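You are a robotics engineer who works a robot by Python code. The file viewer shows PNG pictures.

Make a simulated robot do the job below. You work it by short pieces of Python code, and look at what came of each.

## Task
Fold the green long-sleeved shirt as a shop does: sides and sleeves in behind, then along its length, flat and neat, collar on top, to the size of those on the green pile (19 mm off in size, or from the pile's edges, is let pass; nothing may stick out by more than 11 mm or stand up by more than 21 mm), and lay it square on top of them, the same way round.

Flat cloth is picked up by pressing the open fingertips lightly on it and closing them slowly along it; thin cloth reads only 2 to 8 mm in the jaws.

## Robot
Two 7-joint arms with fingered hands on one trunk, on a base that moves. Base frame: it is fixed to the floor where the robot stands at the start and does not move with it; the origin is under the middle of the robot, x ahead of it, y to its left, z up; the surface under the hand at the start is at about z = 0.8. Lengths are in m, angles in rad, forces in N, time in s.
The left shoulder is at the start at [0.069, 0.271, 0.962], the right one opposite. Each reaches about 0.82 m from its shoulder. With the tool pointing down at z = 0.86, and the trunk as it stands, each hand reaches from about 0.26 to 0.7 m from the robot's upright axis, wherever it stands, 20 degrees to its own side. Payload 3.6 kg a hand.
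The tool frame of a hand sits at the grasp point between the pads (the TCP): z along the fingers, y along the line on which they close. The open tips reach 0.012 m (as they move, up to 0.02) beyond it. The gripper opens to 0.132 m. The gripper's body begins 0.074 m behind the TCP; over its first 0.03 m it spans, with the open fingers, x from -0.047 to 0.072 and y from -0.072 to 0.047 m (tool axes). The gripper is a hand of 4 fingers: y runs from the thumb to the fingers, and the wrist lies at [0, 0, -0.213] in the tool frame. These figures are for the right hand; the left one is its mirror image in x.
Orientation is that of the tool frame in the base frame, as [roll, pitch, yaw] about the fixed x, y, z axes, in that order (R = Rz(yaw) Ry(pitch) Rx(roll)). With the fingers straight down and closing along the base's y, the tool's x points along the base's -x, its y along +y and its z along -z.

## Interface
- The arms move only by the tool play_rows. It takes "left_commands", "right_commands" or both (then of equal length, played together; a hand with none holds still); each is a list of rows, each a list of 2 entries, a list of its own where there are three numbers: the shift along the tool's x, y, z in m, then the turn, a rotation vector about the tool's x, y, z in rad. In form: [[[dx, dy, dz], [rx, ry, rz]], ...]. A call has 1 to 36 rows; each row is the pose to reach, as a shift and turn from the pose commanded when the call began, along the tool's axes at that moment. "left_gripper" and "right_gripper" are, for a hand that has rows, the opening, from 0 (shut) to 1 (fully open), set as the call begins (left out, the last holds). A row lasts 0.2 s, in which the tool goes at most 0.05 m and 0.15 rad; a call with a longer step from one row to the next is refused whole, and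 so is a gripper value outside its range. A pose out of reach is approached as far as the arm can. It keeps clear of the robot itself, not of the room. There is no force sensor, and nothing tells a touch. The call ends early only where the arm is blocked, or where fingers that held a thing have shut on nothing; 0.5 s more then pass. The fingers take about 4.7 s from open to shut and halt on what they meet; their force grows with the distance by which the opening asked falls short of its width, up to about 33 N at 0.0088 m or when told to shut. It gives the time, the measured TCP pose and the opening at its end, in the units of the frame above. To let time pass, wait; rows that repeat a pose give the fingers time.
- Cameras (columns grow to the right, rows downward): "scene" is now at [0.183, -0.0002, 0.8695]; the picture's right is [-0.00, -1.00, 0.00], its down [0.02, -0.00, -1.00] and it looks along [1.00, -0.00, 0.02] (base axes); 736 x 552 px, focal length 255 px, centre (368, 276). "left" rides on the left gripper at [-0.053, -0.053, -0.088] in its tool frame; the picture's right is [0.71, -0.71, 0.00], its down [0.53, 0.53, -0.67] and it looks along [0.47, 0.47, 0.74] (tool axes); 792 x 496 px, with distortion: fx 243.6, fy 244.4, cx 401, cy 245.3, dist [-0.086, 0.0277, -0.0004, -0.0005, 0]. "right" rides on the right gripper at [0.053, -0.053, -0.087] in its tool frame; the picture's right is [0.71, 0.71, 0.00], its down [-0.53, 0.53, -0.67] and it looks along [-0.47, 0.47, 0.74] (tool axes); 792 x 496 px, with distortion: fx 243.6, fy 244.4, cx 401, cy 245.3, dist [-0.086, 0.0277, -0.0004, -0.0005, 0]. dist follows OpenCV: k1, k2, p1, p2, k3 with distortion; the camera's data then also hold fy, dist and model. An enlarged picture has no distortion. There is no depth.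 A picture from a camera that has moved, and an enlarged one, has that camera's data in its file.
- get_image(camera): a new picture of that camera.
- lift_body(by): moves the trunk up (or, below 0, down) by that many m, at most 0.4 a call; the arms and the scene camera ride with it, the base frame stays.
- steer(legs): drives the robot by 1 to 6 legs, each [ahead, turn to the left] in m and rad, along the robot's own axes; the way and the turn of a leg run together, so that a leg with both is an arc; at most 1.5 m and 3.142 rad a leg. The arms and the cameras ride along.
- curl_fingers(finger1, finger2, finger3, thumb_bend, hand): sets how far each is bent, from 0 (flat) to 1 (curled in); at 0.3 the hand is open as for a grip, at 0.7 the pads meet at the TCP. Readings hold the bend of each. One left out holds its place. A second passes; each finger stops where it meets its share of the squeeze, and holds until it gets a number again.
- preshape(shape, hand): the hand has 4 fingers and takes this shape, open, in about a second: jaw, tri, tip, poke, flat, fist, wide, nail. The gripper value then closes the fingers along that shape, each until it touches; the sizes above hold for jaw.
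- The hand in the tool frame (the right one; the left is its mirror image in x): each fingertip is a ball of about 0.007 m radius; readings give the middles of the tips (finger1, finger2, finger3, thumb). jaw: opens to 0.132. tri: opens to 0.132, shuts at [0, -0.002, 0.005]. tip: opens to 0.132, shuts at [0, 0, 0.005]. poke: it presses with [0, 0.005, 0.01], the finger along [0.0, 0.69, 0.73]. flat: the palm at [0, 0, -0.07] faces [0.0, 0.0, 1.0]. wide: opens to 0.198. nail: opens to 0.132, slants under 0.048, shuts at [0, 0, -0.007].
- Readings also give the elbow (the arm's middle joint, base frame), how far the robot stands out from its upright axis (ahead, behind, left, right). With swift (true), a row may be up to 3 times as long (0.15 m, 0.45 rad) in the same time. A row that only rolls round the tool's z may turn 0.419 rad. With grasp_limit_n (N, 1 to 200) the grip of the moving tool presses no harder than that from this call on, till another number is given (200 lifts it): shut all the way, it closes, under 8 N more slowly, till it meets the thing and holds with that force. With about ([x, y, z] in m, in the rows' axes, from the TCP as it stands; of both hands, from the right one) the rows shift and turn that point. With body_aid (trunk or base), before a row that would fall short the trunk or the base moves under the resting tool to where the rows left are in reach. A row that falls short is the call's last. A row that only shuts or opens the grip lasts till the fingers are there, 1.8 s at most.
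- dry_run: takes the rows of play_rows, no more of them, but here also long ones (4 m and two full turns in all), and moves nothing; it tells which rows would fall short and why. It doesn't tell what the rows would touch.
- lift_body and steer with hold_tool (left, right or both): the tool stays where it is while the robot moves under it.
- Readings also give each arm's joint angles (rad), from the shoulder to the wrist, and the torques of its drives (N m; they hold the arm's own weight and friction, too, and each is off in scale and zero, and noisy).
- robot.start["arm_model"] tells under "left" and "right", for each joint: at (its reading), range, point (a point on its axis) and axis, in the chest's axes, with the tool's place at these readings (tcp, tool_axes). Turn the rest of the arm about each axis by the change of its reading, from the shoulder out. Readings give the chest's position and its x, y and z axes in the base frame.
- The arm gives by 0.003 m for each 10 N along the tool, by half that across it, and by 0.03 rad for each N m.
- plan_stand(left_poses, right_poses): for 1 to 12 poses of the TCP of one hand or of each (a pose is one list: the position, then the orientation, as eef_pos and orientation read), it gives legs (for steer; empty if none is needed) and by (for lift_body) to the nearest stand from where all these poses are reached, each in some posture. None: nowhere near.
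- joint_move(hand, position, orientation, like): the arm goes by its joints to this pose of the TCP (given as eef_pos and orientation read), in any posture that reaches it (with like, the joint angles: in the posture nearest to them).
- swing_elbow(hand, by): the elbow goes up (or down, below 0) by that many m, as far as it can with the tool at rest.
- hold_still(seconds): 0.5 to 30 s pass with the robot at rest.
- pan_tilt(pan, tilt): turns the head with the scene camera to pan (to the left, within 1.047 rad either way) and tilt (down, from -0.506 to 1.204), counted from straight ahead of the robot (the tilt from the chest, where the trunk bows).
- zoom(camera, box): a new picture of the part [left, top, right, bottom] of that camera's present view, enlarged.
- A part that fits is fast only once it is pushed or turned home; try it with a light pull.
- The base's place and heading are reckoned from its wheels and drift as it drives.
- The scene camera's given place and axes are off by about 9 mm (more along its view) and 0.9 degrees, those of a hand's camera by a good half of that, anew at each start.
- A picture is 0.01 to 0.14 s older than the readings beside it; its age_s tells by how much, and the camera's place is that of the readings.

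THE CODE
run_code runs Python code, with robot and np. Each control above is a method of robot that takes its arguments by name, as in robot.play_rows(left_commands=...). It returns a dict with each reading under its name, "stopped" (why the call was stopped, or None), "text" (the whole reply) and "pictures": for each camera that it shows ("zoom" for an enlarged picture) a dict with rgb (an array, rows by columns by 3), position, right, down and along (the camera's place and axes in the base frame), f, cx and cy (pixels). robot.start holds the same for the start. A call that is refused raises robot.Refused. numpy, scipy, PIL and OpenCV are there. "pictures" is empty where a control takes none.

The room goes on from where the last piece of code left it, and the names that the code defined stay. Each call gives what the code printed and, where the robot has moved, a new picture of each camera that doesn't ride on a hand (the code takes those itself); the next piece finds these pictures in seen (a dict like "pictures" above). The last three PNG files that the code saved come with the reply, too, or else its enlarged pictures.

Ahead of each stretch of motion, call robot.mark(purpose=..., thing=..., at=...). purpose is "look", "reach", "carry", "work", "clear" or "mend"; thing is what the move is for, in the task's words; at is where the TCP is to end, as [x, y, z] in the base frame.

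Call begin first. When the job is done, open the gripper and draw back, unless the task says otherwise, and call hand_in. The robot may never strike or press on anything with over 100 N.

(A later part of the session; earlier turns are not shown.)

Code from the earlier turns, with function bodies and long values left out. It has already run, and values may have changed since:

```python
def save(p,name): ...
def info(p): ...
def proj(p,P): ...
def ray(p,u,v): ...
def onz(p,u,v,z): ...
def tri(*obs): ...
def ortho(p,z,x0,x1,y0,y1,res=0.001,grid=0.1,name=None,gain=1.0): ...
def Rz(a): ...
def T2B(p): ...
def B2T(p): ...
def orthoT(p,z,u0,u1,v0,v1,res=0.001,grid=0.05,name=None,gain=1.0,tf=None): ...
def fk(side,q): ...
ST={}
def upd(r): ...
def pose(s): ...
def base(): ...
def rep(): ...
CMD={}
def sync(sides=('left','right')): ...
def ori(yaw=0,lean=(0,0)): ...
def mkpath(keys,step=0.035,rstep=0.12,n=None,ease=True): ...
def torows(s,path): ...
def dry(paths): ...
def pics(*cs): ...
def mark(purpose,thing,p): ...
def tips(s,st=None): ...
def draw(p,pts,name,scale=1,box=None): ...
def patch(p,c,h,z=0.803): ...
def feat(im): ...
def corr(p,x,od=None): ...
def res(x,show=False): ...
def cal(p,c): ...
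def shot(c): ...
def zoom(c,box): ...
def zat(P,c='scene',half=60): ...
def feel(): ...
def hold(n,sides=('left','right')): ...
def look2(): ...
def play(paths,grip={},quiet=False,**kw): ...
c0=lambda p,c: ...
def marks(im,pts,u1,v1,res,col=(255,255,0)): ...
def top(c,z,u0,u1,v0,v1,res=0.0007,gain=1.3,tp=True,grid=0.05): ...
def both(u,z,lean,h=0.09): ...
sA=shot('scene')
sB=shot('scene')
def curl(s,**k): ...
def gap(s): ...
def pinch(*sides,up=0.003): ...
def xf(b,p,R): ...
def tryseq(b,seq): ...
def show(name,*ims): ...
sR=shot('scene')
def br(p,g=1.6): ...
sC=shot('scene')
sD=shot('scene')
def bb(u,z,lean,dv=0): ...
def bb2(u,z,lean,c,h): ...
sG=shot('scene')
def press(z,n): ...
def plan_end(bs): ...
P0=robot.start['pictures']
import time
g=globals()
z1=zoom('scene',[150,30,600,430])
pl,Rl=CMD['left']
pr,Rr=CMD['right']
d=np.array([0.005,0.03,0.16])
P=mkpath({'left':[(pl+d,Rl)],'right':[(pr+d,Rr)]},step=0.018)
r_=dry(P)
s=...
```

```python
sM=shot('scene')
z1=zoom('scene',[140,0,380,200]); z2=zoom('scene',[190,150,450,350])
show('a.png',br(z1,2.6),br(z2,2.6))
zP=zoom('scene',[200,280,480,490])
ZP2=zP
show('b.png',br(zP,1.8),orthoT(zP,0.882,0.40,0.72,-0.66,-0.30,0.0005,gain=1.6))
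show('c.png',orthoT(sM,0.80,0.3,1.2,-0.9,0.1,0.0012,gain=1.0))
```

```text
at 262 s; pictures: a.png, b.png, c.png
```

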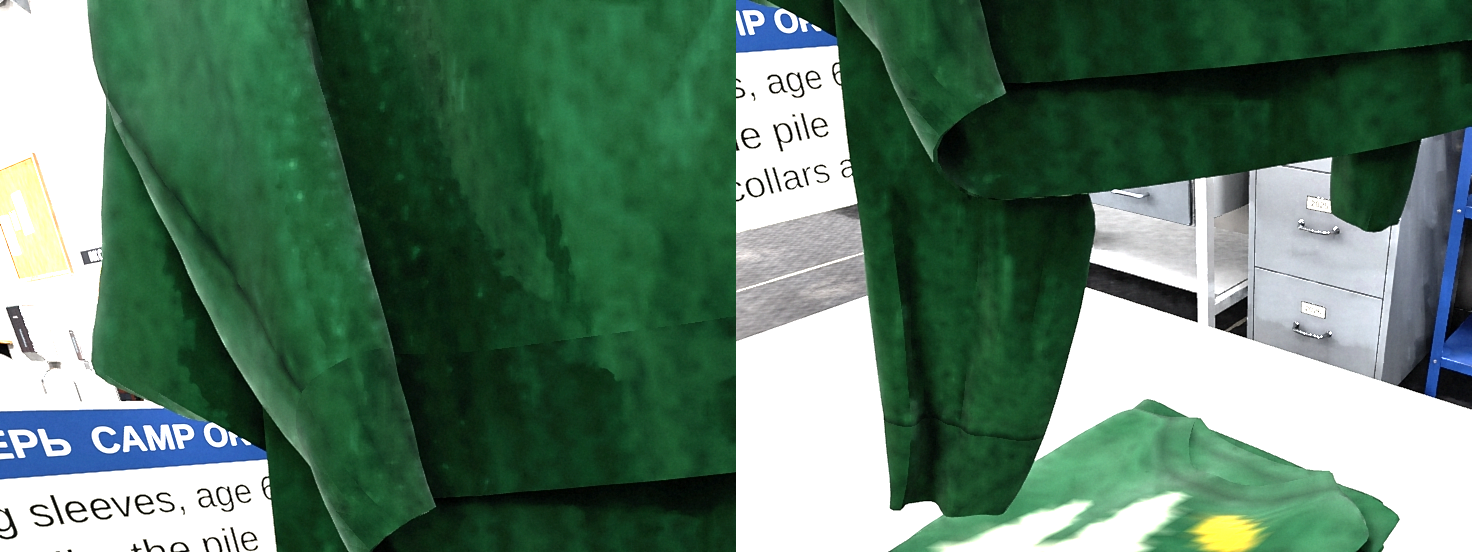

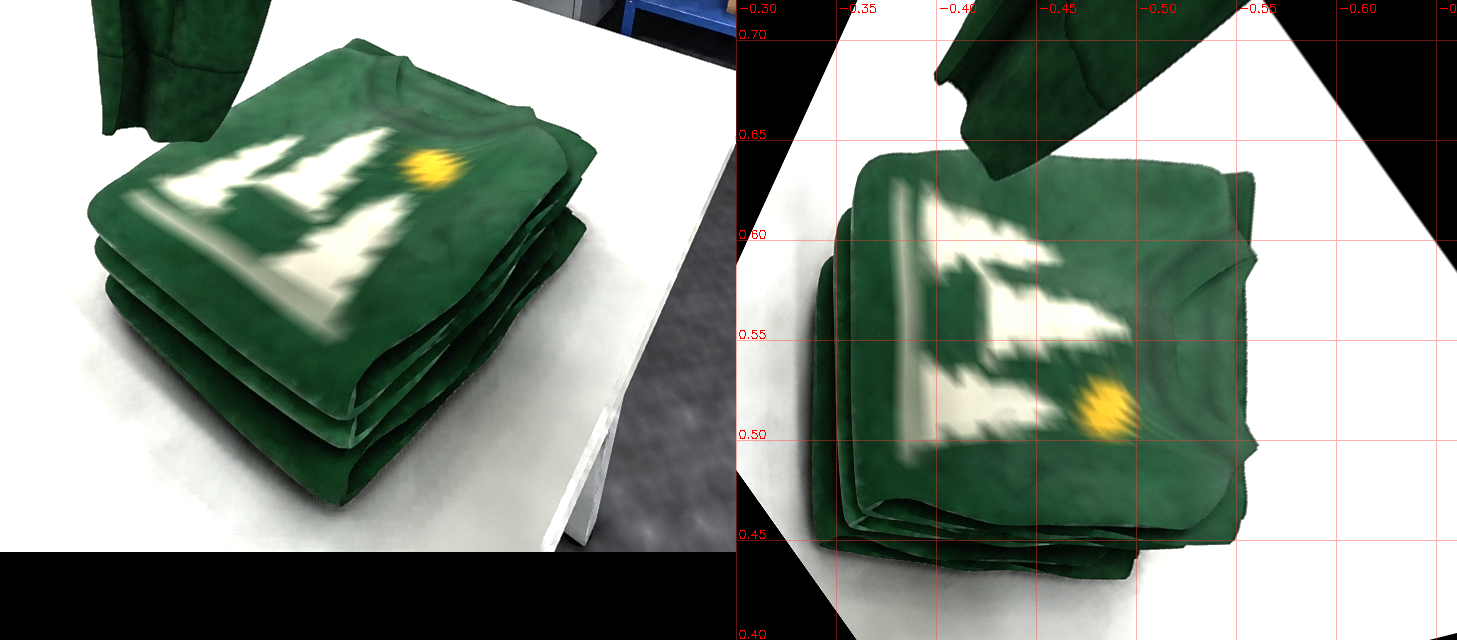

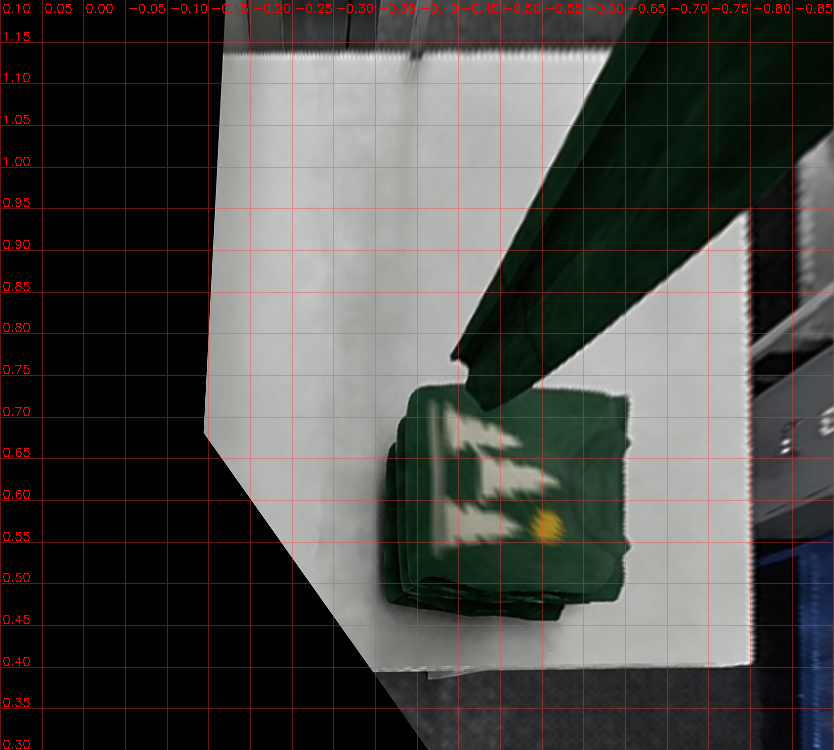

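```python
def pair(v,z,lv,uc=0.556,h=0.089,yl=-45,yr=-135,lu=8):
    return ([uc+h,v,z],ori(yl,(-lu,lv))),([uc-h,v,z],ori(yr,(lu,lv)))
def seqof(L): return {'left':[a for a,b in L],'right':[b for a,b in L]}
def short(t): return t.replace('every row is in reach','OK')[:330]
lay=[pair(-0.27,1.2,-20,uc=0.60),pair(-0.22,1.02,-20,uc=0.59),pair(-0.15,0.92,-25),pair(-0.04,0.84,-25)]
opn=[pair(-0.25,1.0,-10,yl=-70,yr=-110),pair(-0.25,0.83,-10,yl=-70,yr=-110),pair(-0.04,1.03,0,yl=-70,yr=-110),pair(0.18,0.82,10,yl=-70,yr=-110)]
for b in ([0.18,-0.04,-10],[0.2,-0.04,-15],[0.15,-0.04,-15],[0.2,-0.08,-5],[0.17,-0.08,-20],[0.2,0.02,-25]):
    bb_=[b[0],b[1],np.radians(b[2])]
    print(b,'\n  lay',short(tryseq(bb_,seqof(lay))),'\n  open',short(tryseq(bb_,seqof(opn))))
```

```text
[0.18, -0.04, -10] 
  lay left hand would fall short: row 1, 2 (row 1: the arm would meet the robot's body; short by 0.043 m and 0.209 rad; another posture of the arm reaches the last pose; with body_aid the robot looks for a place from which the rows are in reach) | right hand would fall short: row 4 (row 4: the arm would meet the robot's body; short by 
  open left hand would fall short: row 1, 2, 3 (row 1: the arm would meet the robot's body; short by 0.016 m and 0.07 rad; another posture of the arm reaches the last pose; with body_aid the robot looks for a place from which the rows are in reach) | right hand would fall short: row 4 (row 4: the arm would meet the robot's body; short 
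[0.2, -0.04, -15] 
  lay right hand would fall short: row 4 (row 4: the arm would meet the robot's body; short by 0.057 m and 0.0 rad; the last pose is in reach with the trunk moved by -0.35 m; with body_aid the robot looks for a place from which the rows are in reach) 
  open left hand would fall short: row 2 (row 2: the arm would meet the robot's body; short by 0.028 m and 0.0 rad; another posture of the arm reaches the last pose; with body_aid the robot looks for a place from which the rows are in reach) | right hand would fall short: row 4 (row 4: the arm would meet the robot's body; short by 0.19
[0.15, -0.04, -15] 
  lay left hand would fall short: row 1, 2 (row 1: the arm is stretched; short by 0.034 m and 0.157 rad; another posture of the arm reaches the last pose; with body_aid the robot looks for a place from which the rows are in reach) | right hand would fall short: row 4 (row 4: the arm would meet the robot's body; short by 0.057 m and 0. 
  open left hand would fall short: row 2, 3 (row 2: the arm would meet the robot's body; short by 0.159 m and 0.0 rad; another posture of the arm reaches the last pose; with body_aid the robot looks for a place from which the rows are in reach) | right hand would fall short: row 4 (row 4: the arm would meet the robot's body; short by 0
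[0.2, -0.08, -5] 
  lay left hand would fall short: row 1, 2 (row 1: the arm would meet the robot's body; short by 0.026 m and 0.122 rad; another posture of the arm reaches the last pose; with body_aid the robot looks for a place from which the rows are in reach) | right hand would fall short: row 4 (row 4: the arm would meet the robot's body; short by 
  open left hand would fall short: row 2 (row 2: the arm would meet the robot's body; short by 0.134 m and 0.0 rad; another posture of the arm reaches the last pose; with body_aid the robot looks for a place from which the rows are in reach) | right hand would fall short: row 4 (row 4: the arm would meet the robot's body; short by 0.19
[0.17, -0.08, -20] 
  lay right hand would fall short: row 4 (row 4: the arm would meet the robot's body; short by 0.136 m and 0.0 rad; no clear posture reaches the last pose from here; it does with the tool turned by [0.489, -0.175, 0.07] rad about the base axes; with body_aid the robot looks for a place from which the rows are in reach) 
  open right hand would fall short: row 4 (row 4: the arm would meet the robot's body; short by 0.297 m and 0.175 rad; no clear posture reaches the last pose from here; with body_aid the robot looks for a place from which the rows are in reach)
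[0.2, 0.02, -25] 
  lay right hand would fall short: row 4 (row 4: the arm would meet the robot's body; short by 0.044 m and 0.0 rad; the last pose is in reach with the trunk moved by -0.3 m; with body_aid the robot looks for a place from which the rows are in reach) 
  open left hand would fall short: row 2 (row 2: the arm would meet the robot's body; short by 0.021 m and 0.0 rad; another posture of the arm reaches the last pose; with body_aid the robot looks for a place from which the rows are in reach) | right hand would fall short: row 4 (row 4: the arm would meet the robot's body; short by 0.16
at 262 s; pictures: scene
```

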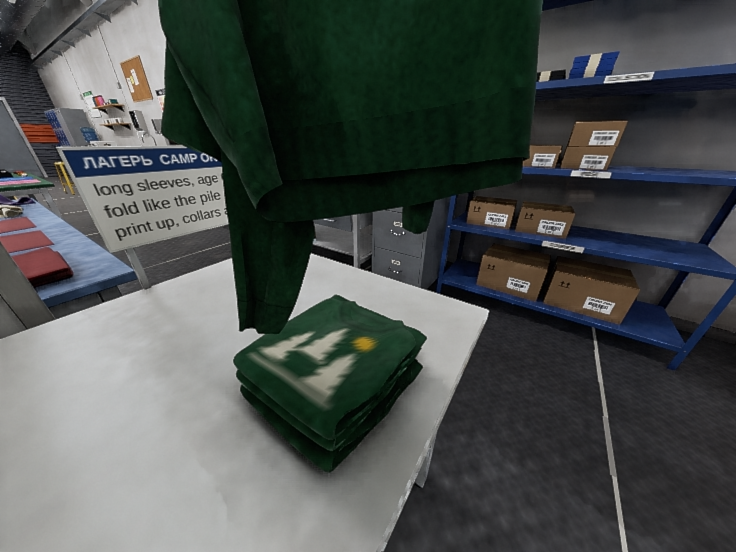

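```python
import re
def tr(b,L,chest=None,sides=('left','right')):
    dz=0 if chest is None else ST['chest position'][2]-chest
    seq=seqof(L); seq={s:[(np.array(p)+[0,0,dz],R) for p,R in seq[s]] for s in sides}
    t=tryseq([b[0],b[1],np.radians(b[2])],seq)
    if 'every row' in t: return 'OK'
    out=[]
    for m in re.finditer(r'(left|right) hand would fall short: row ([\d, ]+) \(row \d+: ([^;]*); short by ([\d.]+) m and ([\d.]+)',t):
        out.append('%s[%s] %s %s/%s'%(m[1][0],m[2].strip(),m[3][-14:],m[4],m[5]))
    return '; '.join(out) or t[:200]
for b in ([0.19,-0.03,-30],[0.15,0.0,-30],[0.2,0.05,-40],[0.2,0.1,-45],[0.24,0.15,-55]):
  for ch in (1.15,1.02,0.92):
    L=[pair(-0.27,1.2,-20,uc=0.59),pair(-0.22,1.02,-20,uc=0.58),pair(-0.15,0.92,-25),pair(-0.06,0.84,-15),pair(-0.1,0.92,-15),pair(-0.27,0.83,-15,yl=-60,yr=-120),pair(-0.05,1.03,0,yl=-60,yr=-120)]
    print(b,ch,tr(b,L,ch))
```

```text
[0.19, -0.03, -30] 1.15 r[4, 5] e robot's body 0.089/0.14
[0.19, -0.03, -30] 1.02 l[1] m is stretched 0.02/0.122; r[4, 5] e robot's body 0.109/0.157
[0.19, -0.03, -30] 0.92 l[1, 2]  the shoulder) 0.081/0.367; r[4] e robot's body 0.02/0.035
[0.15, 0.0, -30] 1.15 l[1] m is stretched 0.006/0.035; r[4] e robot's body 0.04/0.052
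[0.15, 0.0, -30] 1.02 l[1, 2] m is stretched 0.059/0.314; r[4] e robot's body 0.07/0.087
[0.15, 0.0, -30] 0.92 l[1, 2] m is stretched 0.116/0.471; r[1, 4]  the shoulder) 0.019/0.105
[0.2, 0.05, -40] 1.15 OK
[0.2, 0.05, -40] 1.02 l[1] m is stretched 0.028/0.14; r[4] e robot's body 0.02/0.035
[0.2, 0.05, -40] 0.92 l[1, 2] m is stretched 0.09/0.314; r[1]  the shoulder) 0.009/0.035
[0.2, 0.1, -45] 1.15 OK
[0.2, 0.1, -45] 1.02 l[1, 2] m is stretched 0.046/0.175
[0.2, 0.1, -45] 0.92 l[1, 2] m is stretched 0.105/0.332; r[1]  the shoulder) 0.028/0.122
[0.24, 0.15, -55] 1.15 OK
[0.24, 0.15, -55] 1.02 l[1] m is stretched 0.026/0.087
[0.24, 0.15, -55] 0.92 l[1, 2] m is stretched 0.092/0.227; r[1]  the shoulder) 0.041/0.122
at 262 s; pictures: scene
```

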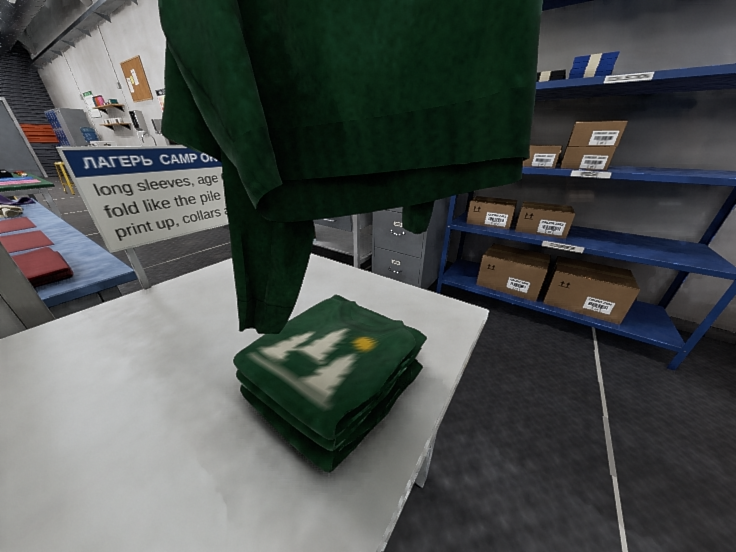

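```python
def pr2(v,z,lv,yl=-60,yr=-120,lul=-8,lur=0,uc=0.556,h=0.085):
    return ([uc+h,v,z],ori(yl,(lul,lv))),([uc-h,v,z],ori(yr,(lur,lv)))
print('opening end')
for b in ([0.2,0.05,0],[0.2,0.05,15],[0.15,0.05,0],[0.15,0.05,-15],[0.15,0.1,-25],[0.15,0.15,-30]):
  for ch in (1.15,1.05):
    for yl,yr in ((-60,-120),(-30,-70)):
        L=[pr2(-0.05,1.05,0,yl,yr,lul=10),pr2(0.08,0.97,0,yl,yr,lul=10,lur=-8),pr2(0.16,0.815,0,yl,yr,lul=10,lur=-8)]
        print(b,ch,yl,yr,tr(b,L,ch))
print('one stand')
for b in ([0.24,0.25,-60],[0.26,0.28,-65],[0.22,0.22,-50],[0.26,0.22,-60],[0.26,0.32,-70]):
  for ch in (1.15,1.08):
    L=[pr2(-0.2,1.0,-15),pr2(-0.265,0.83,-25,lul=5),pr2(-0.05,1.03,0),pr2(0.08,0.97,5,lur=-8),pr2(0.16,0.815,15,lur=-10)]
    print(b,ch,tr(b,L,ch))
```

```text
opening end
[0.2, 0.05, 0] 1.15 -60 -120 OK
[0.2, 0.05, 0] 1.15 -30 -70 OK
[0.2, 0.05, 0] 1.05 -60 -120 OK
[0.2, 0.05, 0] 1.05 -30 -70 OK
[0.2, 0.05, 15] 1.15 -60 -120 l[1, 2] e robot's body 0.084/0.471
[0.2, 0.05, 15] 1.15 -30 -70 l[1, 2] e robot's body 0.083/0.349
[0.2, 0.05, 15] 1.05 -60 -120 l[1, 2] e robot's body 0.097/0.611
[0.2, 0.05, 15] 1.05 -30 -70 l[1, 2] e robot's body 0.097/0.454
[0.15, 0.05, 0] 1.15 -60 -120 OK
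[0.15, 0.05, 0] 1.15 -30 -70 OK
[0.15, 0.05, 0] 1.05 -60 -120 l[1] e robot's body 0.021/0.157
[0.15, 0.05, 0] 1.05 -30 -70 l[1] e robot's body 0.02/0.122
[0.15, 0.05, -15] 1.15 -60 -120 r[3] e robot's body 0.13/0.0
[0.15, 0.05, -15] 1.15 -30 -70 r[3] e robot's body 0.12/0.0
[0.15, 0.05, -15] 1.05 -60 -120 r[3] e robot's body 0.14/0.0
[0.15, 0.05, -15] 1.05 -30 -70 r[3] e robot's body 0.128/0.0
[0.15, 0.1, -25] 1.15 -60 -120 r[3] e robot's body 0.131/0.0
[0.15, 0.1, -25] 1.15 -30 -70 r[3] e robot's body 0.14/0.0
[0.15, 0.1, -25] 1.05 -60 -120 r[3] e robot's body 0.164/0.0
[0.15, 0.1, -25] 1.05 -30 -70 r[3] e robot's body 0.153/0.0
[0.15, 0.15, -30] 1.15 -60 -120 r[3] e robot's body 0.106/0.0
[0.15, 0.15, -30] 1.15 -30 -70 r[3] e robot's body 0.098/0.0
[0.15, 0.15, -30] 1.05 -60 -120 r[3] e robot's body 0.097/0.0
[0.15, 0.15, -30] 1.05 -30 -70 r[3] e robot's body 0.104/0.0
one stand
[0.24, 0.25, -60] 1.15 r[5] e robot's body 0.104/0.105
[0.24, 0.25, -60] 1.08 r[5] e robot's body 0.106/0.105
[0.26, 0.28, -65] 1.15 r[5] e robot's body 0.064/0.07
[0.26, 0.28, -65] 1.08 r[5] e robot's body 0.055/0.07
[0.22, 0.22, -50] 1.15 r[5] e robot's body 0.037/0.035
[0.22, 0.22, -50] 1.08 r[5] e robot's body 0.022/0.017
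[0.26, 0.22, -60] 1.15 r[5] e robot's body 0.131/0.14
[0.26, 0.22, -60] 1.08 r[5] e robot's body 0.138/0.14
[0.26, 0.32, -70] 1.15 r[5] e robot's body 0.106/0.105
[0.26, 0.32, -70] 1.08 r[5] e robot's body 0.108/0.105
at 262 s; pictures: scene
```

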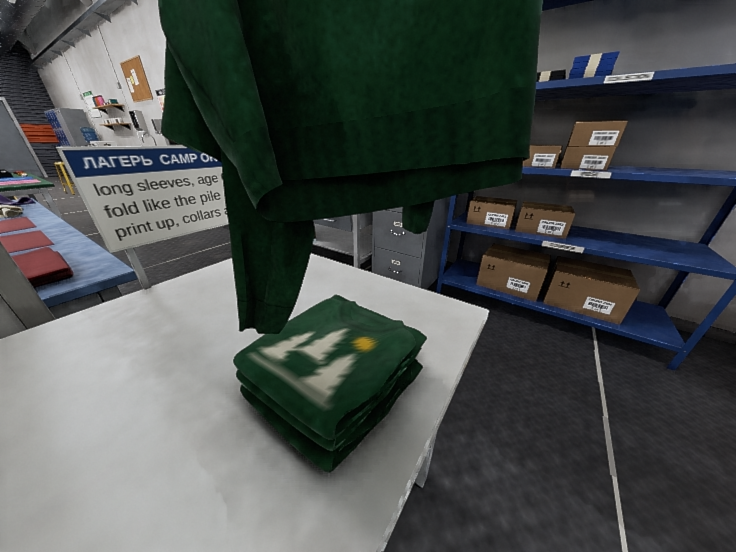

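```python
def pr3(v,z,lv,uc=0.556,h=0.0895,lul=-8,lur=8,yl=-45,yr=-135):
    return ([uc+h,v,z],ori(yl,(lul,lv))),([uc-h,v,z],ori(yr,(lur,lv)))
A=[pr3(-0.40,1.27,-10,uc=0.61),pr3(-0.33,1.12,-12,uc=0.64,lur=2),pr3(-0.30,1.035,-15,uc=0.64,lur=0),pr3(-0.255,1.01,-15,uc=0.575,lur=0)]
b0=base(); b0=[b0[0],b0[1],np.degrees(b0[2])]
for ch in (None,1.15): print('here',ch,tr(b0,A,ch))
Bq=[pr3(-0.255,1.01,-15,uc=0.575,lur=0),pr3(-0.17,0.95,-20,uc=0.56,lur=0),pr3(-0.10,0.885,-22,lur=0),pr3(-0.045,0.835,-22,lur=0),pr3(-0.03,0.9,-15,lur=0),pr2(-0.265,0.9,-15,lul=0),pr2(-0.265,0.825,-15,lul=0),pr2(-0.15,1.0,-5,lul=5),pr2(0.0,1.03,0,lul=10)]
for b in ([0.13,0.02,-40],[0.14,0.02,-30],[0.16,0.0,-30],[0.17,0.05,-35],[0.13,0.03,-33]):
    for ch in (None,1.15): print(b,ch,tr(b,Bq,ch))
E=[pr2(0.0,1.03,0,lul=10),pr2(0.09,0.97,0,lul=10,lur=-8),pr2(0.165,0.815,0,lul=10,lur=-8)]
for b in ([0.13,0.0,0],[0.13,0.0,8],[0.16,0.03,0],[0.16,0.03,8]):
    for ch in (None,1.15): print(b,ch,tr(b,E,ch))
```

```text
here None r[3, 4] e robot's body 0.089/0.07
here 1.15 r[2, 3, 4] e robot's body 0.021/0.017
[0.13, 0.02, -40] None r[3, 4, 5, 6, 9] e robot's body 0.094/0.035
[0.13, 0.02, -40] 1.15 r[3, 4, 5, 6, 9] e robot's body 0.084/0.035
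[0.14, 0.02, -30] None r[3, 4, 5, 9] e robot's body 0.01/0.0
[0.14, 0.02, -30] 1.15 r[4, 5, 9] e robot's body 0.073/0.0
[0.16, 0.0, -30] None r[3, 4, 5, 6, 9] e robot's body 0.024/0.017
[0.16, 0.0, -30] 1.15 r[4, 5, 9] e robot's body 0.073/0.0
[0.17, 0.05, -35] None r[4, 5] e robot's body 0.05/0.0
[0.17, 0.05, -35] 1.15 r[4, 5] e robot's body 0.037/0.0
[0.13, 0.03, -33] None r[3, 4, 5, 6, 9] e robot's body 0.024/0.017
[0.13, 0.03, -33] 1.15 r[4, 5, 9] e robot's body 0.074/0.0
[0.13, 0.0, 0] None r[3] e robot's body 0.085/0.0
[0.13, 0.0, 0] 1.15 r[3] e robot's body 0.07/0.0
[0.13, 0.0, 8] None r[3] e robot's body 0.011/0.0
[0.13, 0.0, 8] 1.15 OK
[0.16, 0.03, 0] None r[3] e robot's body 0.031/0.0
[0.16, 0.03, 0] 1.15 OK
[0.16, 0.03, 8] None OK
[0.16, 0.03, 8] 1.15 OK
at 262 s; pictures: scene
```

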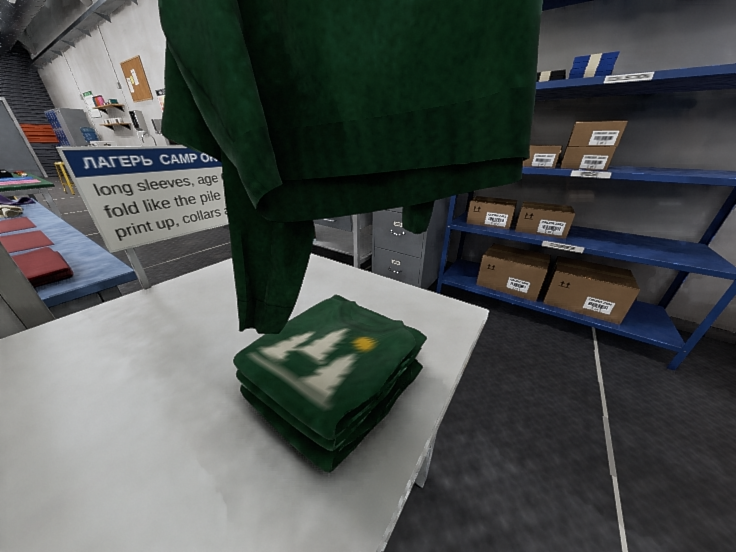

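```python
Lall=[pr3(-0.255,1.01,-20,uc=0.575,lul=0),pr3(-0.045,0.835,-15),pr2(-0.265,0.9,-20,lul=5,lur=5),pr2(-0.265,0.825,-20,lul=5,lur=5),pr2(-0.15,1.0,-5,lul=5,lur=5),pr2(0.0,1.03,10,lul=5,lur=8),pr2(0.09,0.96,15,lul=0,lur=8),pr2(0.165,0.815,20,lul=0,lur=8)]
t0=time.time()
for u in (0.17,0.2,0.23):
  for v in (0.08,0.12,0.16,0.2):
    for h in (-22,-30,-38):
        print([u,v,h],tr([u,v,h],Lall,1.17))
print(time.time()-t0)
```

```text
[0.17, 0.08, -22] l[1, 3, 4, 5] e robot's body 0.028/0.087
[0.17, 0.08, -30] r[8] e robot's body 0.06/0.035
[0.17, 0.08, -38] r[8] e robot's body 0.161/0.087
[0.17, 0.12, -22] l[1, 2, 3, 4, 5] e robot's body 0.08/0.227
[0.17, 0.12, -30] l[1, 3, 4, 5] e robot's body 0.017/0.052
[0.17, 0.12, -38] r[8] e robot's body 0.06/0.035
[0.17, 0.16, -22] l[1, 2, 3, 4, 5, 6] e robot's body 0.129/0.349
[0.17, 0.16, -30] l[1, 2, 3, 4, 5] m is stretched 0.07/0.175
[0.17, 0.16, -38] l[1, 3, 4] m is stretched 0.01/0.017
[0.17, 0.2, -22] l[1, 2, 3, 4, 5, 6] e robot's body 0.177/0.436
[0.17, 0.2, -30] l[1, 2, 3, 4, 5] e robot's body 0.12/0.297
[0.17, 0.2, -38] l[1, 2, 3, 4, 5] m is stretched 0.063/0.14
[0.2, 0.08, -22] l[1, 3, 4, 5] e robot's body 0.01/0.035
[0.2, 0.08, -30] r[8] e robot's body 0.031/0.017
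[0.2, 0.08, -38] r[8] e robot's body 0.122/0.07
[0.2, 0.12, -22] l[1, 2, 3, 4, 5] e robot's body 0.064/0.175
[0.2, 0.12, -30] l[4] e robot's body 0.075/0.0
[0.2, 0.12, -38] r[8] e robot's body 0.02/0.017
[0.2, 0.16, -22] l[1, 2, 3, 4, 5] e robot's body 0.116/0.314
[0.2, 0.16, -30] l[1, 2, 3, 4, 5] e robot's body 0.053/0.14
[0.2, 0.16, -38] l[4] e robot's body 0.041/0.0
[0.2, 0.2, -22] l[1, 2, 3, 4, 5, 6] e robot's body 0.166/0.419
[0.2, 0.2, -30] l[1, 2, 3, 4, 5] e robot's body 0.107/0.262
[0.2, 0.2, -38] l[1, 2, 3, 4, 5] m is stretched 0.047/0.105
[0.23, 0.08, -22] l[3, 4] e robot's body 0.003/0.0
[0.23, 0.08, -30] r[8] e robot's body 0.073/0.035
[0.23, 0.08, -38] r[7, 8] e robot's body 0.014/0.017
[0.23, 0.12, -22] l[1, 2, 3, 4, 5] e robot's body 0.052/0.14
[0.23, 0.12, -30] l[4] e robot's body 0.038/0.0
[0.23, 0.12, -38] r[8] e robot's body 0.084/0.035
[0.23, 0.16, -22] l[1, 2, 3, 4, 5] e robot's body 0.107/0.297
[0.23, 0.16, -30] l[1, 3, 4, 5] e robot's body 0.041/0.105
[0.23, 0.16, -38] l[4] e robot's body 0.009/0.0
[0.23, 0.2, -22] l[1, 2, 3, 4, 5, 6] e robot's body 0.157/0.401
[0.23, 0.2, -30] l[1, 2, 3, 4, 5] e robot's body 0.097/0.244
[0.23, 0.2, -38] l[1, 3, 4, 5] m is stretched 0.032/0.07
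16.513128519058228
at 262 s; pictures: scene
```

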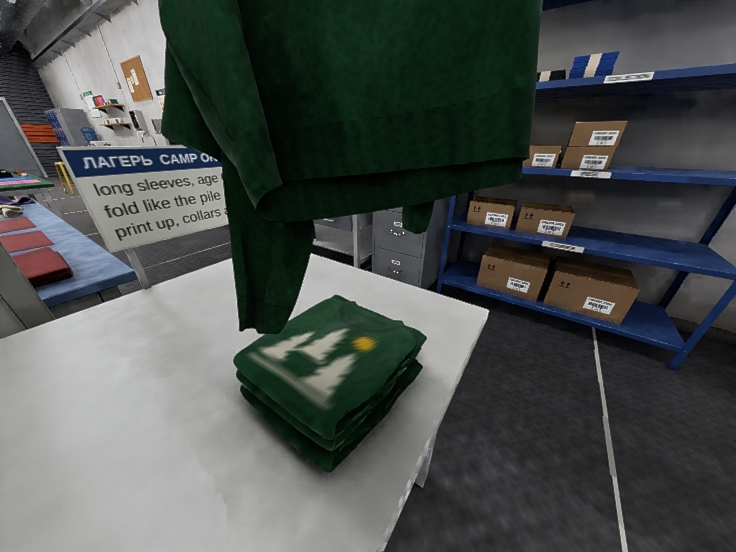

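```python
La=[pr3(-0.25,1.2,-18,uc=0.58,lul=5),pr3(-0.25,1.04,-20,uc=0.61,lul=8),pr3(-0.21,1.01,-20,uc=0.56,lul=0),pr3(-0.10,0.91,-18),pr3(-0.02,0.835,-15),pr2(-0.24,0.9,-15,lul=5,lur=5),pr2(-0.24,0.825,-15,lul=5,lur=5),pr2(-0.15,1.0,-5,lul=5,lur=5),pr2(0.0,1.03,10,lul=5,lur=8)]
for b in ([0.13,0.025,-27],[0.13,0.025,-22],[0.16,0.04,-27],[0.16,0.04,-22],[0.18,0.05,-25]):
    for ch in (None,1.16): print(b,ch,tr(b,La,ch))
Lc=[pr2(-0.24,0.9,-5,lur=8),pr2(-0.24,0.815,-5,lur=8),pr2(-0.36,0.96,0,lur=8),pr2(-0.48,0.97,-10,lul=0),pr2(-0.575,0.90,-20,lul=5),pr2(-0.4,1.0,0),pr2(-0.175,0.9,10,lur=8),pr2(-0.175,0.815,10,lur=8),pr2(-0.36,1.11,0),pr2(-0.58,0.91,-25,lul=5)]
for b in ([0.22,-0.06,-45],[0.24,-0.09,-45],[0.22,-0.10,-40],[0.2,-0.1,-40],[0.22,-0.13,-35],[0.24,-0.06,-52]):
    for ch in (None,1.16): print(b,ch,tr(b,Lc,ch))
```

```text
[0.13, 0.025, -27] None r[5] e robot's body 0.037/0.017
[0.13, 0.025, -27] 1.16 l[1] m is stretched 0.003/0.017; r[5] e robot's body 0.023/0.017
[0.13, 0.025, -22] None l[1, 7] e robot's body 0.006/0.017; r[5] e robot's body 0.017/0.0
[0.13, 0.025, -22] 1.16 l[1, 2] e robot's body 0.034/0.157
[0.16, 0.04, -27] None r[5] e robot's body 0.021/0.017
[0.16, 0.04, -27] 1.16 OK
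[0.16, 0.04, -22] None l[7] e robot's body 0.038/0.0
[0.16, 0.04, -22] 1.16 l[1, 2] m is stretched 0.03/0.14
[0.18, 0.05, -25] None OK
[0.18, 0.05, -25] 1.16 l[1] e robot's body 0.009/0.052
[0.22, -0.06, -45] None l[5, 6, 10] e robot's body 0.091/0.157
[0.22, -0.06, -45] 1.16 l[5, 6, 10] m is stretched 0.075/0.122
[0.24, -0.09, -45] None l[5, 10] e robot's body 0.032/0.052
[0.24, -0.09, -45] 1.16 l[5] m is stretched 0.009/0.017
[0.22, -0.1, -40] None l[5, 6, 10] m is stretched 0.068/0.122
[0.22, -0.1, -40] 1.16 l[5, 6, 10] e robot's body 0.048/0.087
[0.2, -0.1, -40] None l[5, 6, 10] m is stretched 0.079/0.14
[0.2, -0.1, -40] 1.16 l[5, 6, 10] e robot's body 0.06/0.105
[0.22, -0.13, -35] None l[5, 6, 10] e robot's body 0.064/0.105
[0.22, -0.13, -35] 1.16 l[5, 6, 10] e robot's body 0.046/0.087
[0.24, -0.06, -52] None l[5, 10] m is stretched 0.024/0.035
[0.24, -0.06, -52] 1.16 OK
at 262 s; pictures: scene
```

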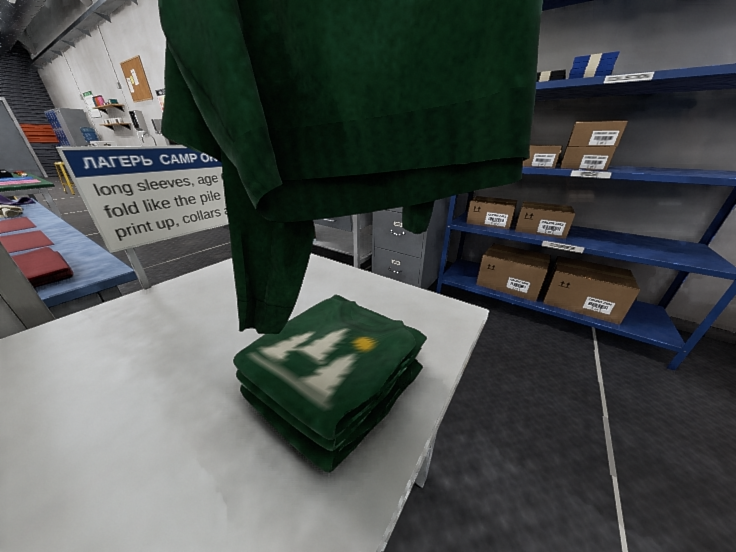

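```python
mark('mend','folded green shirt',(0.55,-0.22,1.335))
r_=upd(robot.steer(legs=[[-0.05,np.radians(-18)],[-0.145,0],[0,np.radians(45)]]))
print(r_['stopped']); sync(); rep()
print(gap('left'),gap('right'))
upd(robot.hold_still(seconds=1.0))
s=shot('scene'); l=shot('left'); r=shot('right')
show('a.png',br(s,2.0)); show('b.png',br(l,1.2),br(r,1.4))
```

```text
None
t 267.3 stopped None base [ 0.1732  0.036  -0.4626] chest z 1.2397
  left [ 0.607  -0.0641  1.3358] z [ 0.09 -0.21 -0.97] y [-0.29  0.93 -0.22] w 0.0842 q [1.941, 0.836, -1.038, 1.518, -1.213, 1.796, 0.424]
  right [ 0.5223 -0.2221  1.3332] z [ 0.22  0.04 -0.98] y [0.93 0.29 0.22] w 0.0842 q [1.965, 0.773, -1.051, 1.506, 1.916, -1.784, 0.513]
0.00803056660516554 0.013026511428621249
at 268 s; pictures: scene, a.png, b.png
```

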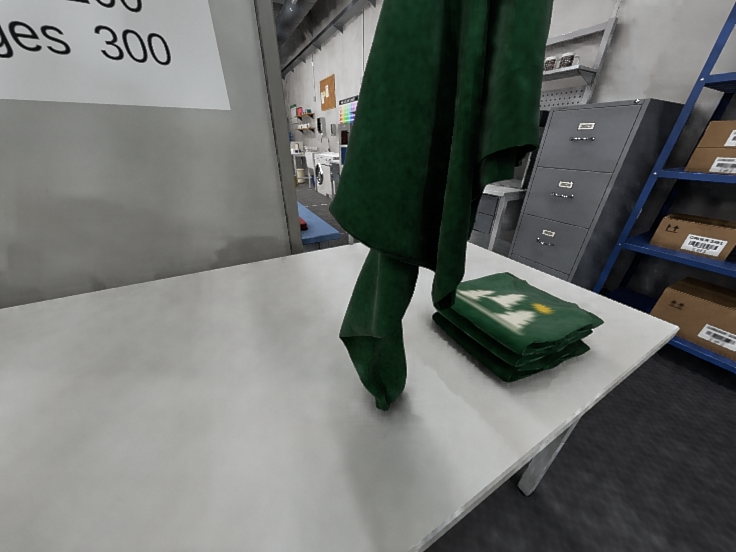

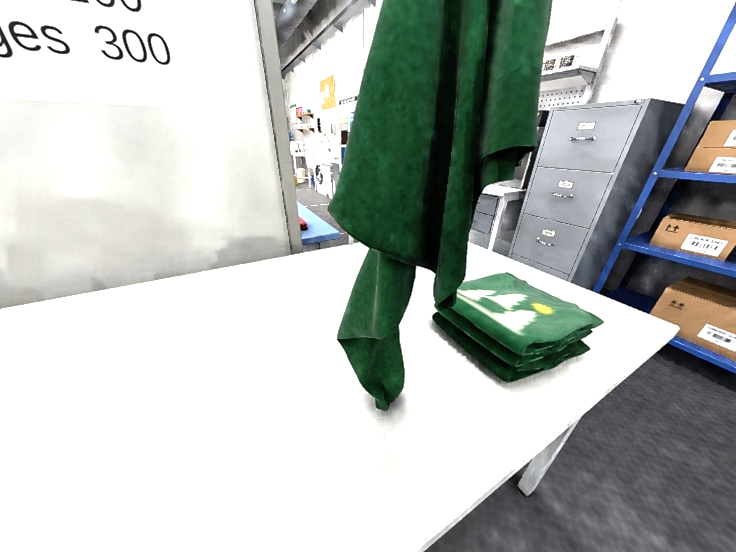

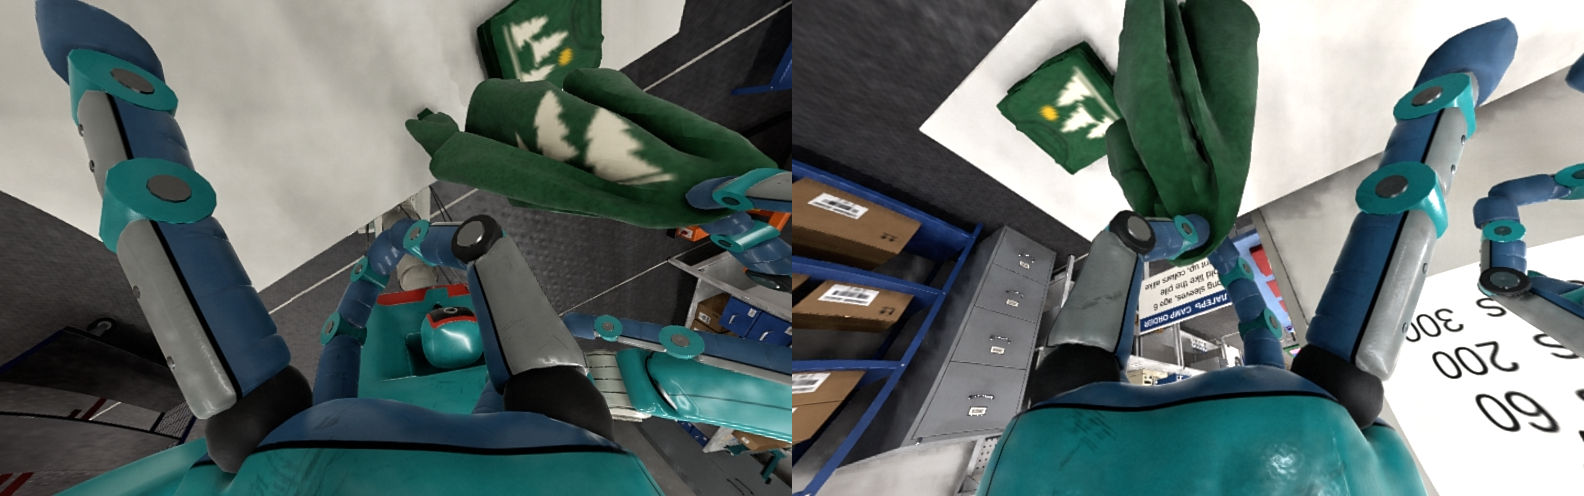

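```python
sH=shot('scene')
z1=zoom('scene',[300,0,600,225]); z2=zoom('scene',[280,190,580,415])
show('a.png',br(z1,2.4),br(z2,2.2))
zl=zoom('left',[380,20,792,280]); zr=zoom('right',[240,0,560,280])
show('b.png',br(zl,1.7),br(zr,1.8))
# flat shirt at the start, for its dimensions
show('c.png',orthoT(cal(P0['right'],'right'),0.803,0.35,1.15,-0.45,0.7,0.0012,gain=1.5))
```

```text
at 271 s; pictures: a.png, b.png, c.png
```

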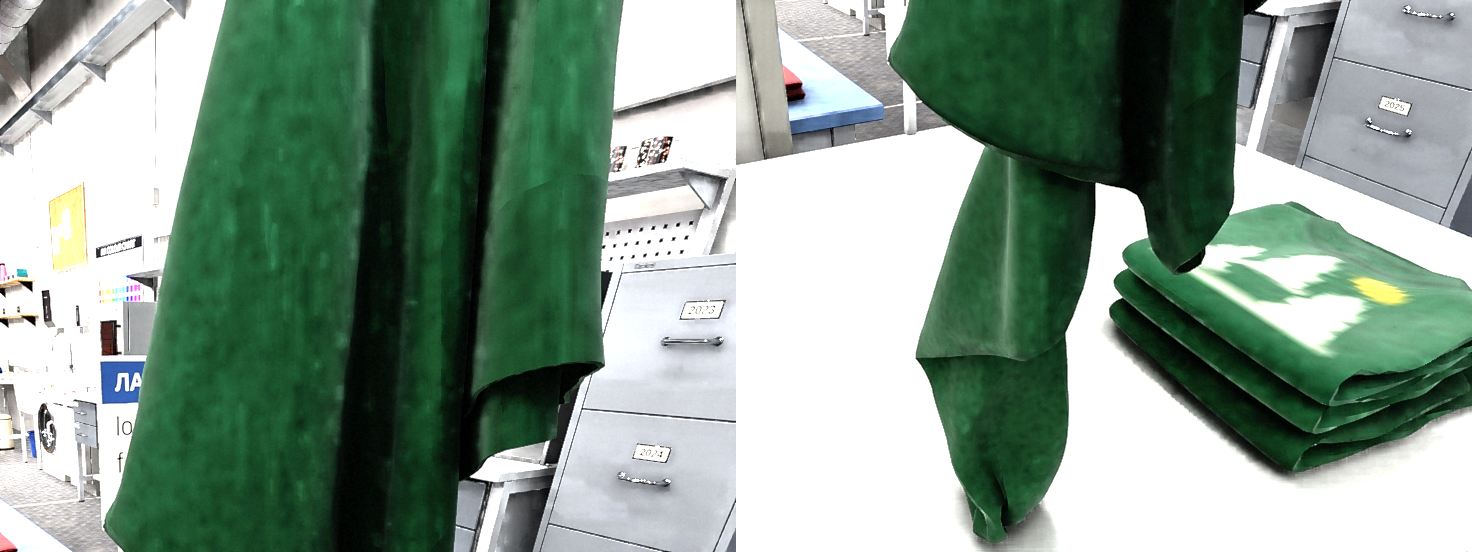

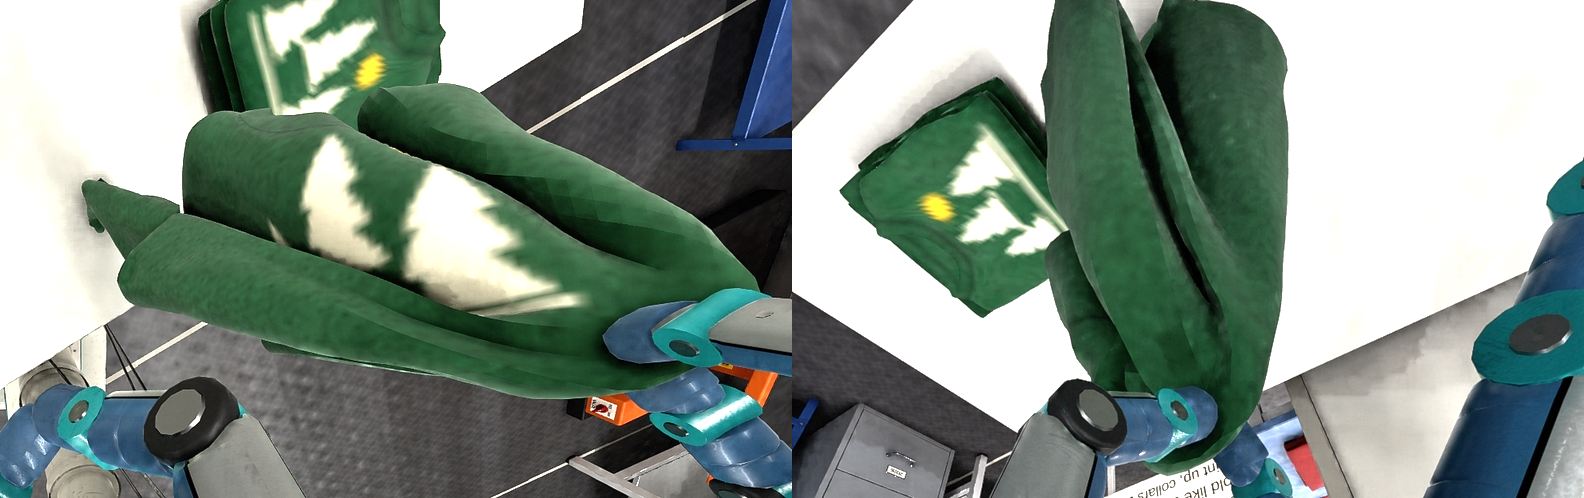

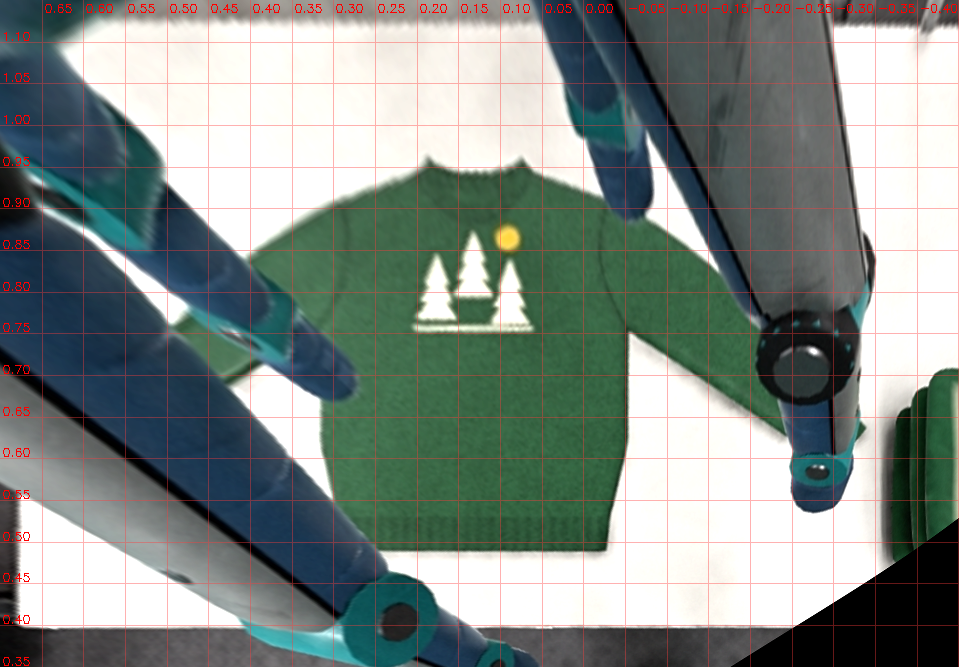

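```python
mark('mend','green shirt',(0.60,-0.05,1.245))
r_=upd(robot.steer(legs=[[0,np.radians(26)]])); print(r_['stopped'])
r_=upd(robot.lift_body(by=-0.09)); sync(); rep()
print(gap('left'),gap('right'))
s=shot('scene'); l=shot('left'); r=shot('right')
show('a.png',br(s,2.0)); show('b.png',br(l,1.4),br(r,1.4))
```

```text
None
t 275.4 stopped None base [0.1747 0.0146 0.0014] chest z 1.1487
  left [0.6074 0.1212 1.2466] z [ 0.17 -0.15 -0.97] y [-0.67  0.71 -0.22] w 0.0842 q [1.915, 0.819, -0.946, 1.532, -1.255, 1.857, 0.457]
  right [ 0.603  -0.0581  1.2438] z [ 0.17  0.14 -0.98] y [0.7  0.68 0.22] w 0.0842 q [1.824, 0.649, -0.744, 1.511, 1.726, -2.005, 0.583]
0.00803056660516554 0.013026511428621249
at 275 s; pictures: scene, a.png, b.png
```

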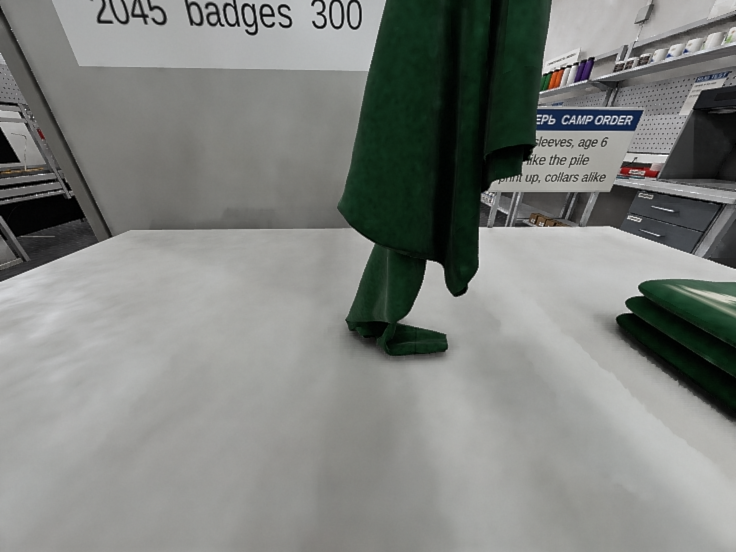

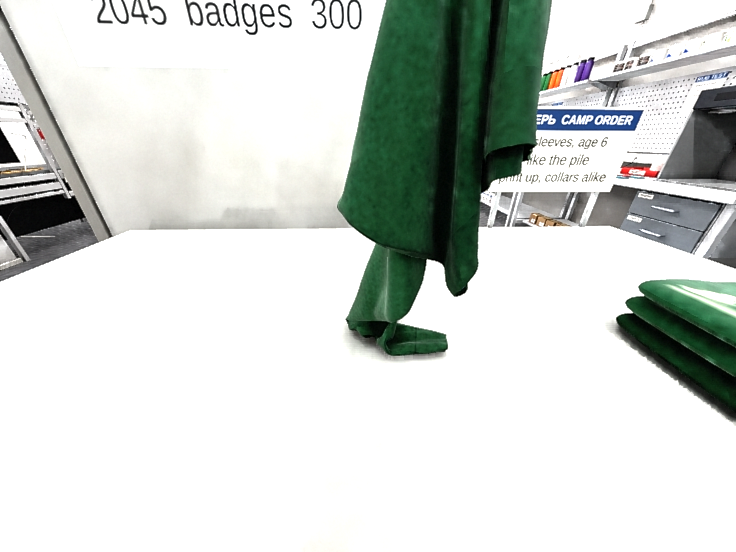

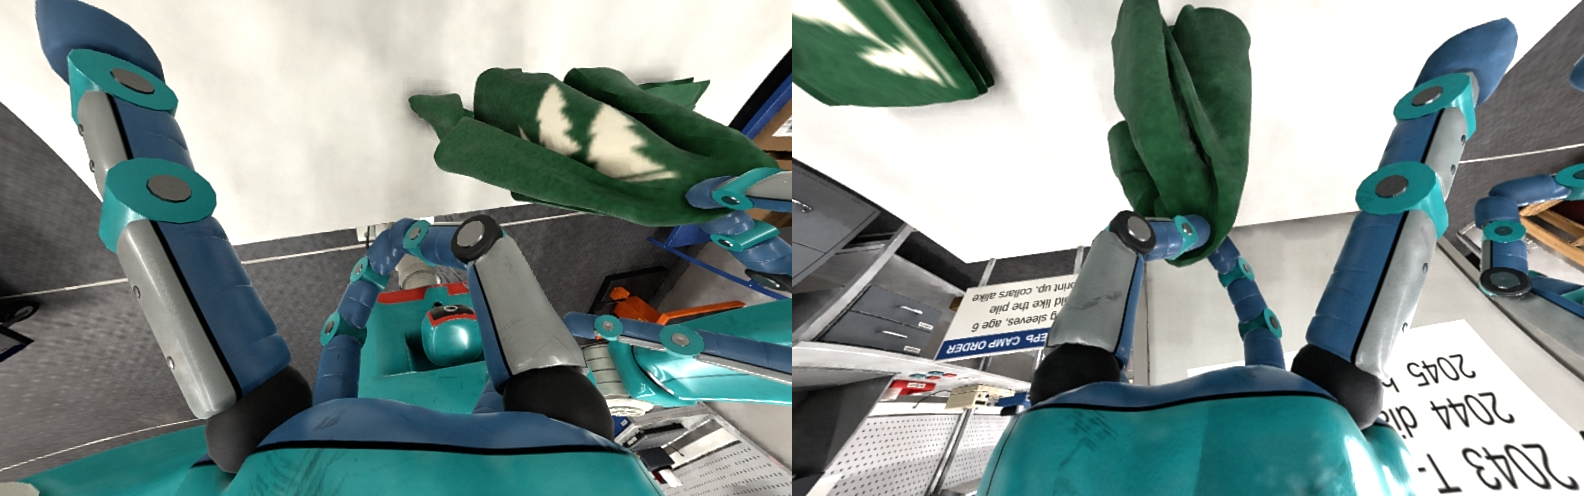

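```python
K={'right':[((0.60,0.09,1.20),ori(-15,(8,12))),((0.595,0.085,1.11),ori(0,(5,15))),((0.58,-0.04,0.985),ori(0,(3,20))),((0.56,-0.20,0.85),ori(0,(0,25)))],
   'left':[((0.65,0.33,1.20),ori(55,(8,-8))),((0.67,0.35,1.13),ori(65,(5,-8))),((0.68,0.32,1.08),ori(70,(5,-8))),((0.68,0.28,1.03),ori(70,(5,-8)))]}
P=mkpath(K,step=0.03)
r_=dry(P)
if 'every row' in r_['text']:
    mark('mend','green shirt',K['right'][-1][0])
    play(P)
    upd(robot.pan_tilt(pan=0,tilt=0.85))
    print(gap('right'))
    s=shot('scene'); l=shot('left'); r=shot('right')
    show('a.png',br(s,2.0),top(s,0.81,0.38,0.9,-0.35,0.3,0.001,gain=2)); show('b.png',br(l,1.4),br(r,1.4))
```

```text
DRY 25 every row is in reach
left fingertips at the last pose, as now bent (base frame): [[0.612, 0.523, 1.031], [0.593, 0.426, 1.026], [0.586, 0.33, 1.051], [0.601, 0.425, 1.028]]
right fingertips at the last pose, as now bent (base frame): [[0.496, -0.096, 0.859], [0.587, -0.056, 0.851], [0.688, -0.053, 0.86], [0.591, -0.071, 0.848]]
t 282.7 stopped None base [ 0.1747  0.0147 -0.0006] chest z 1.1491
  left [0.6807 0.2799 1.0288] z [ 0.09 -0.13 -0.99] y [-0.93  0.33 -0.13] w 0.0842 q [1.484, 1.141, -1.196, 1.655, -1.393, 1.487, 0.489]
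  right [ 0.56   -0.2004  0.8492] z [ 0.    0.42 -0.91] y [0.   0.91 0.42] w 0.0842 q [0.88, 1.19, -1.082, 2.042, 1.548, -1.052, -0.63]
0.015004665940966496
at 284 s; pictures: scene, a.png, b.png
```

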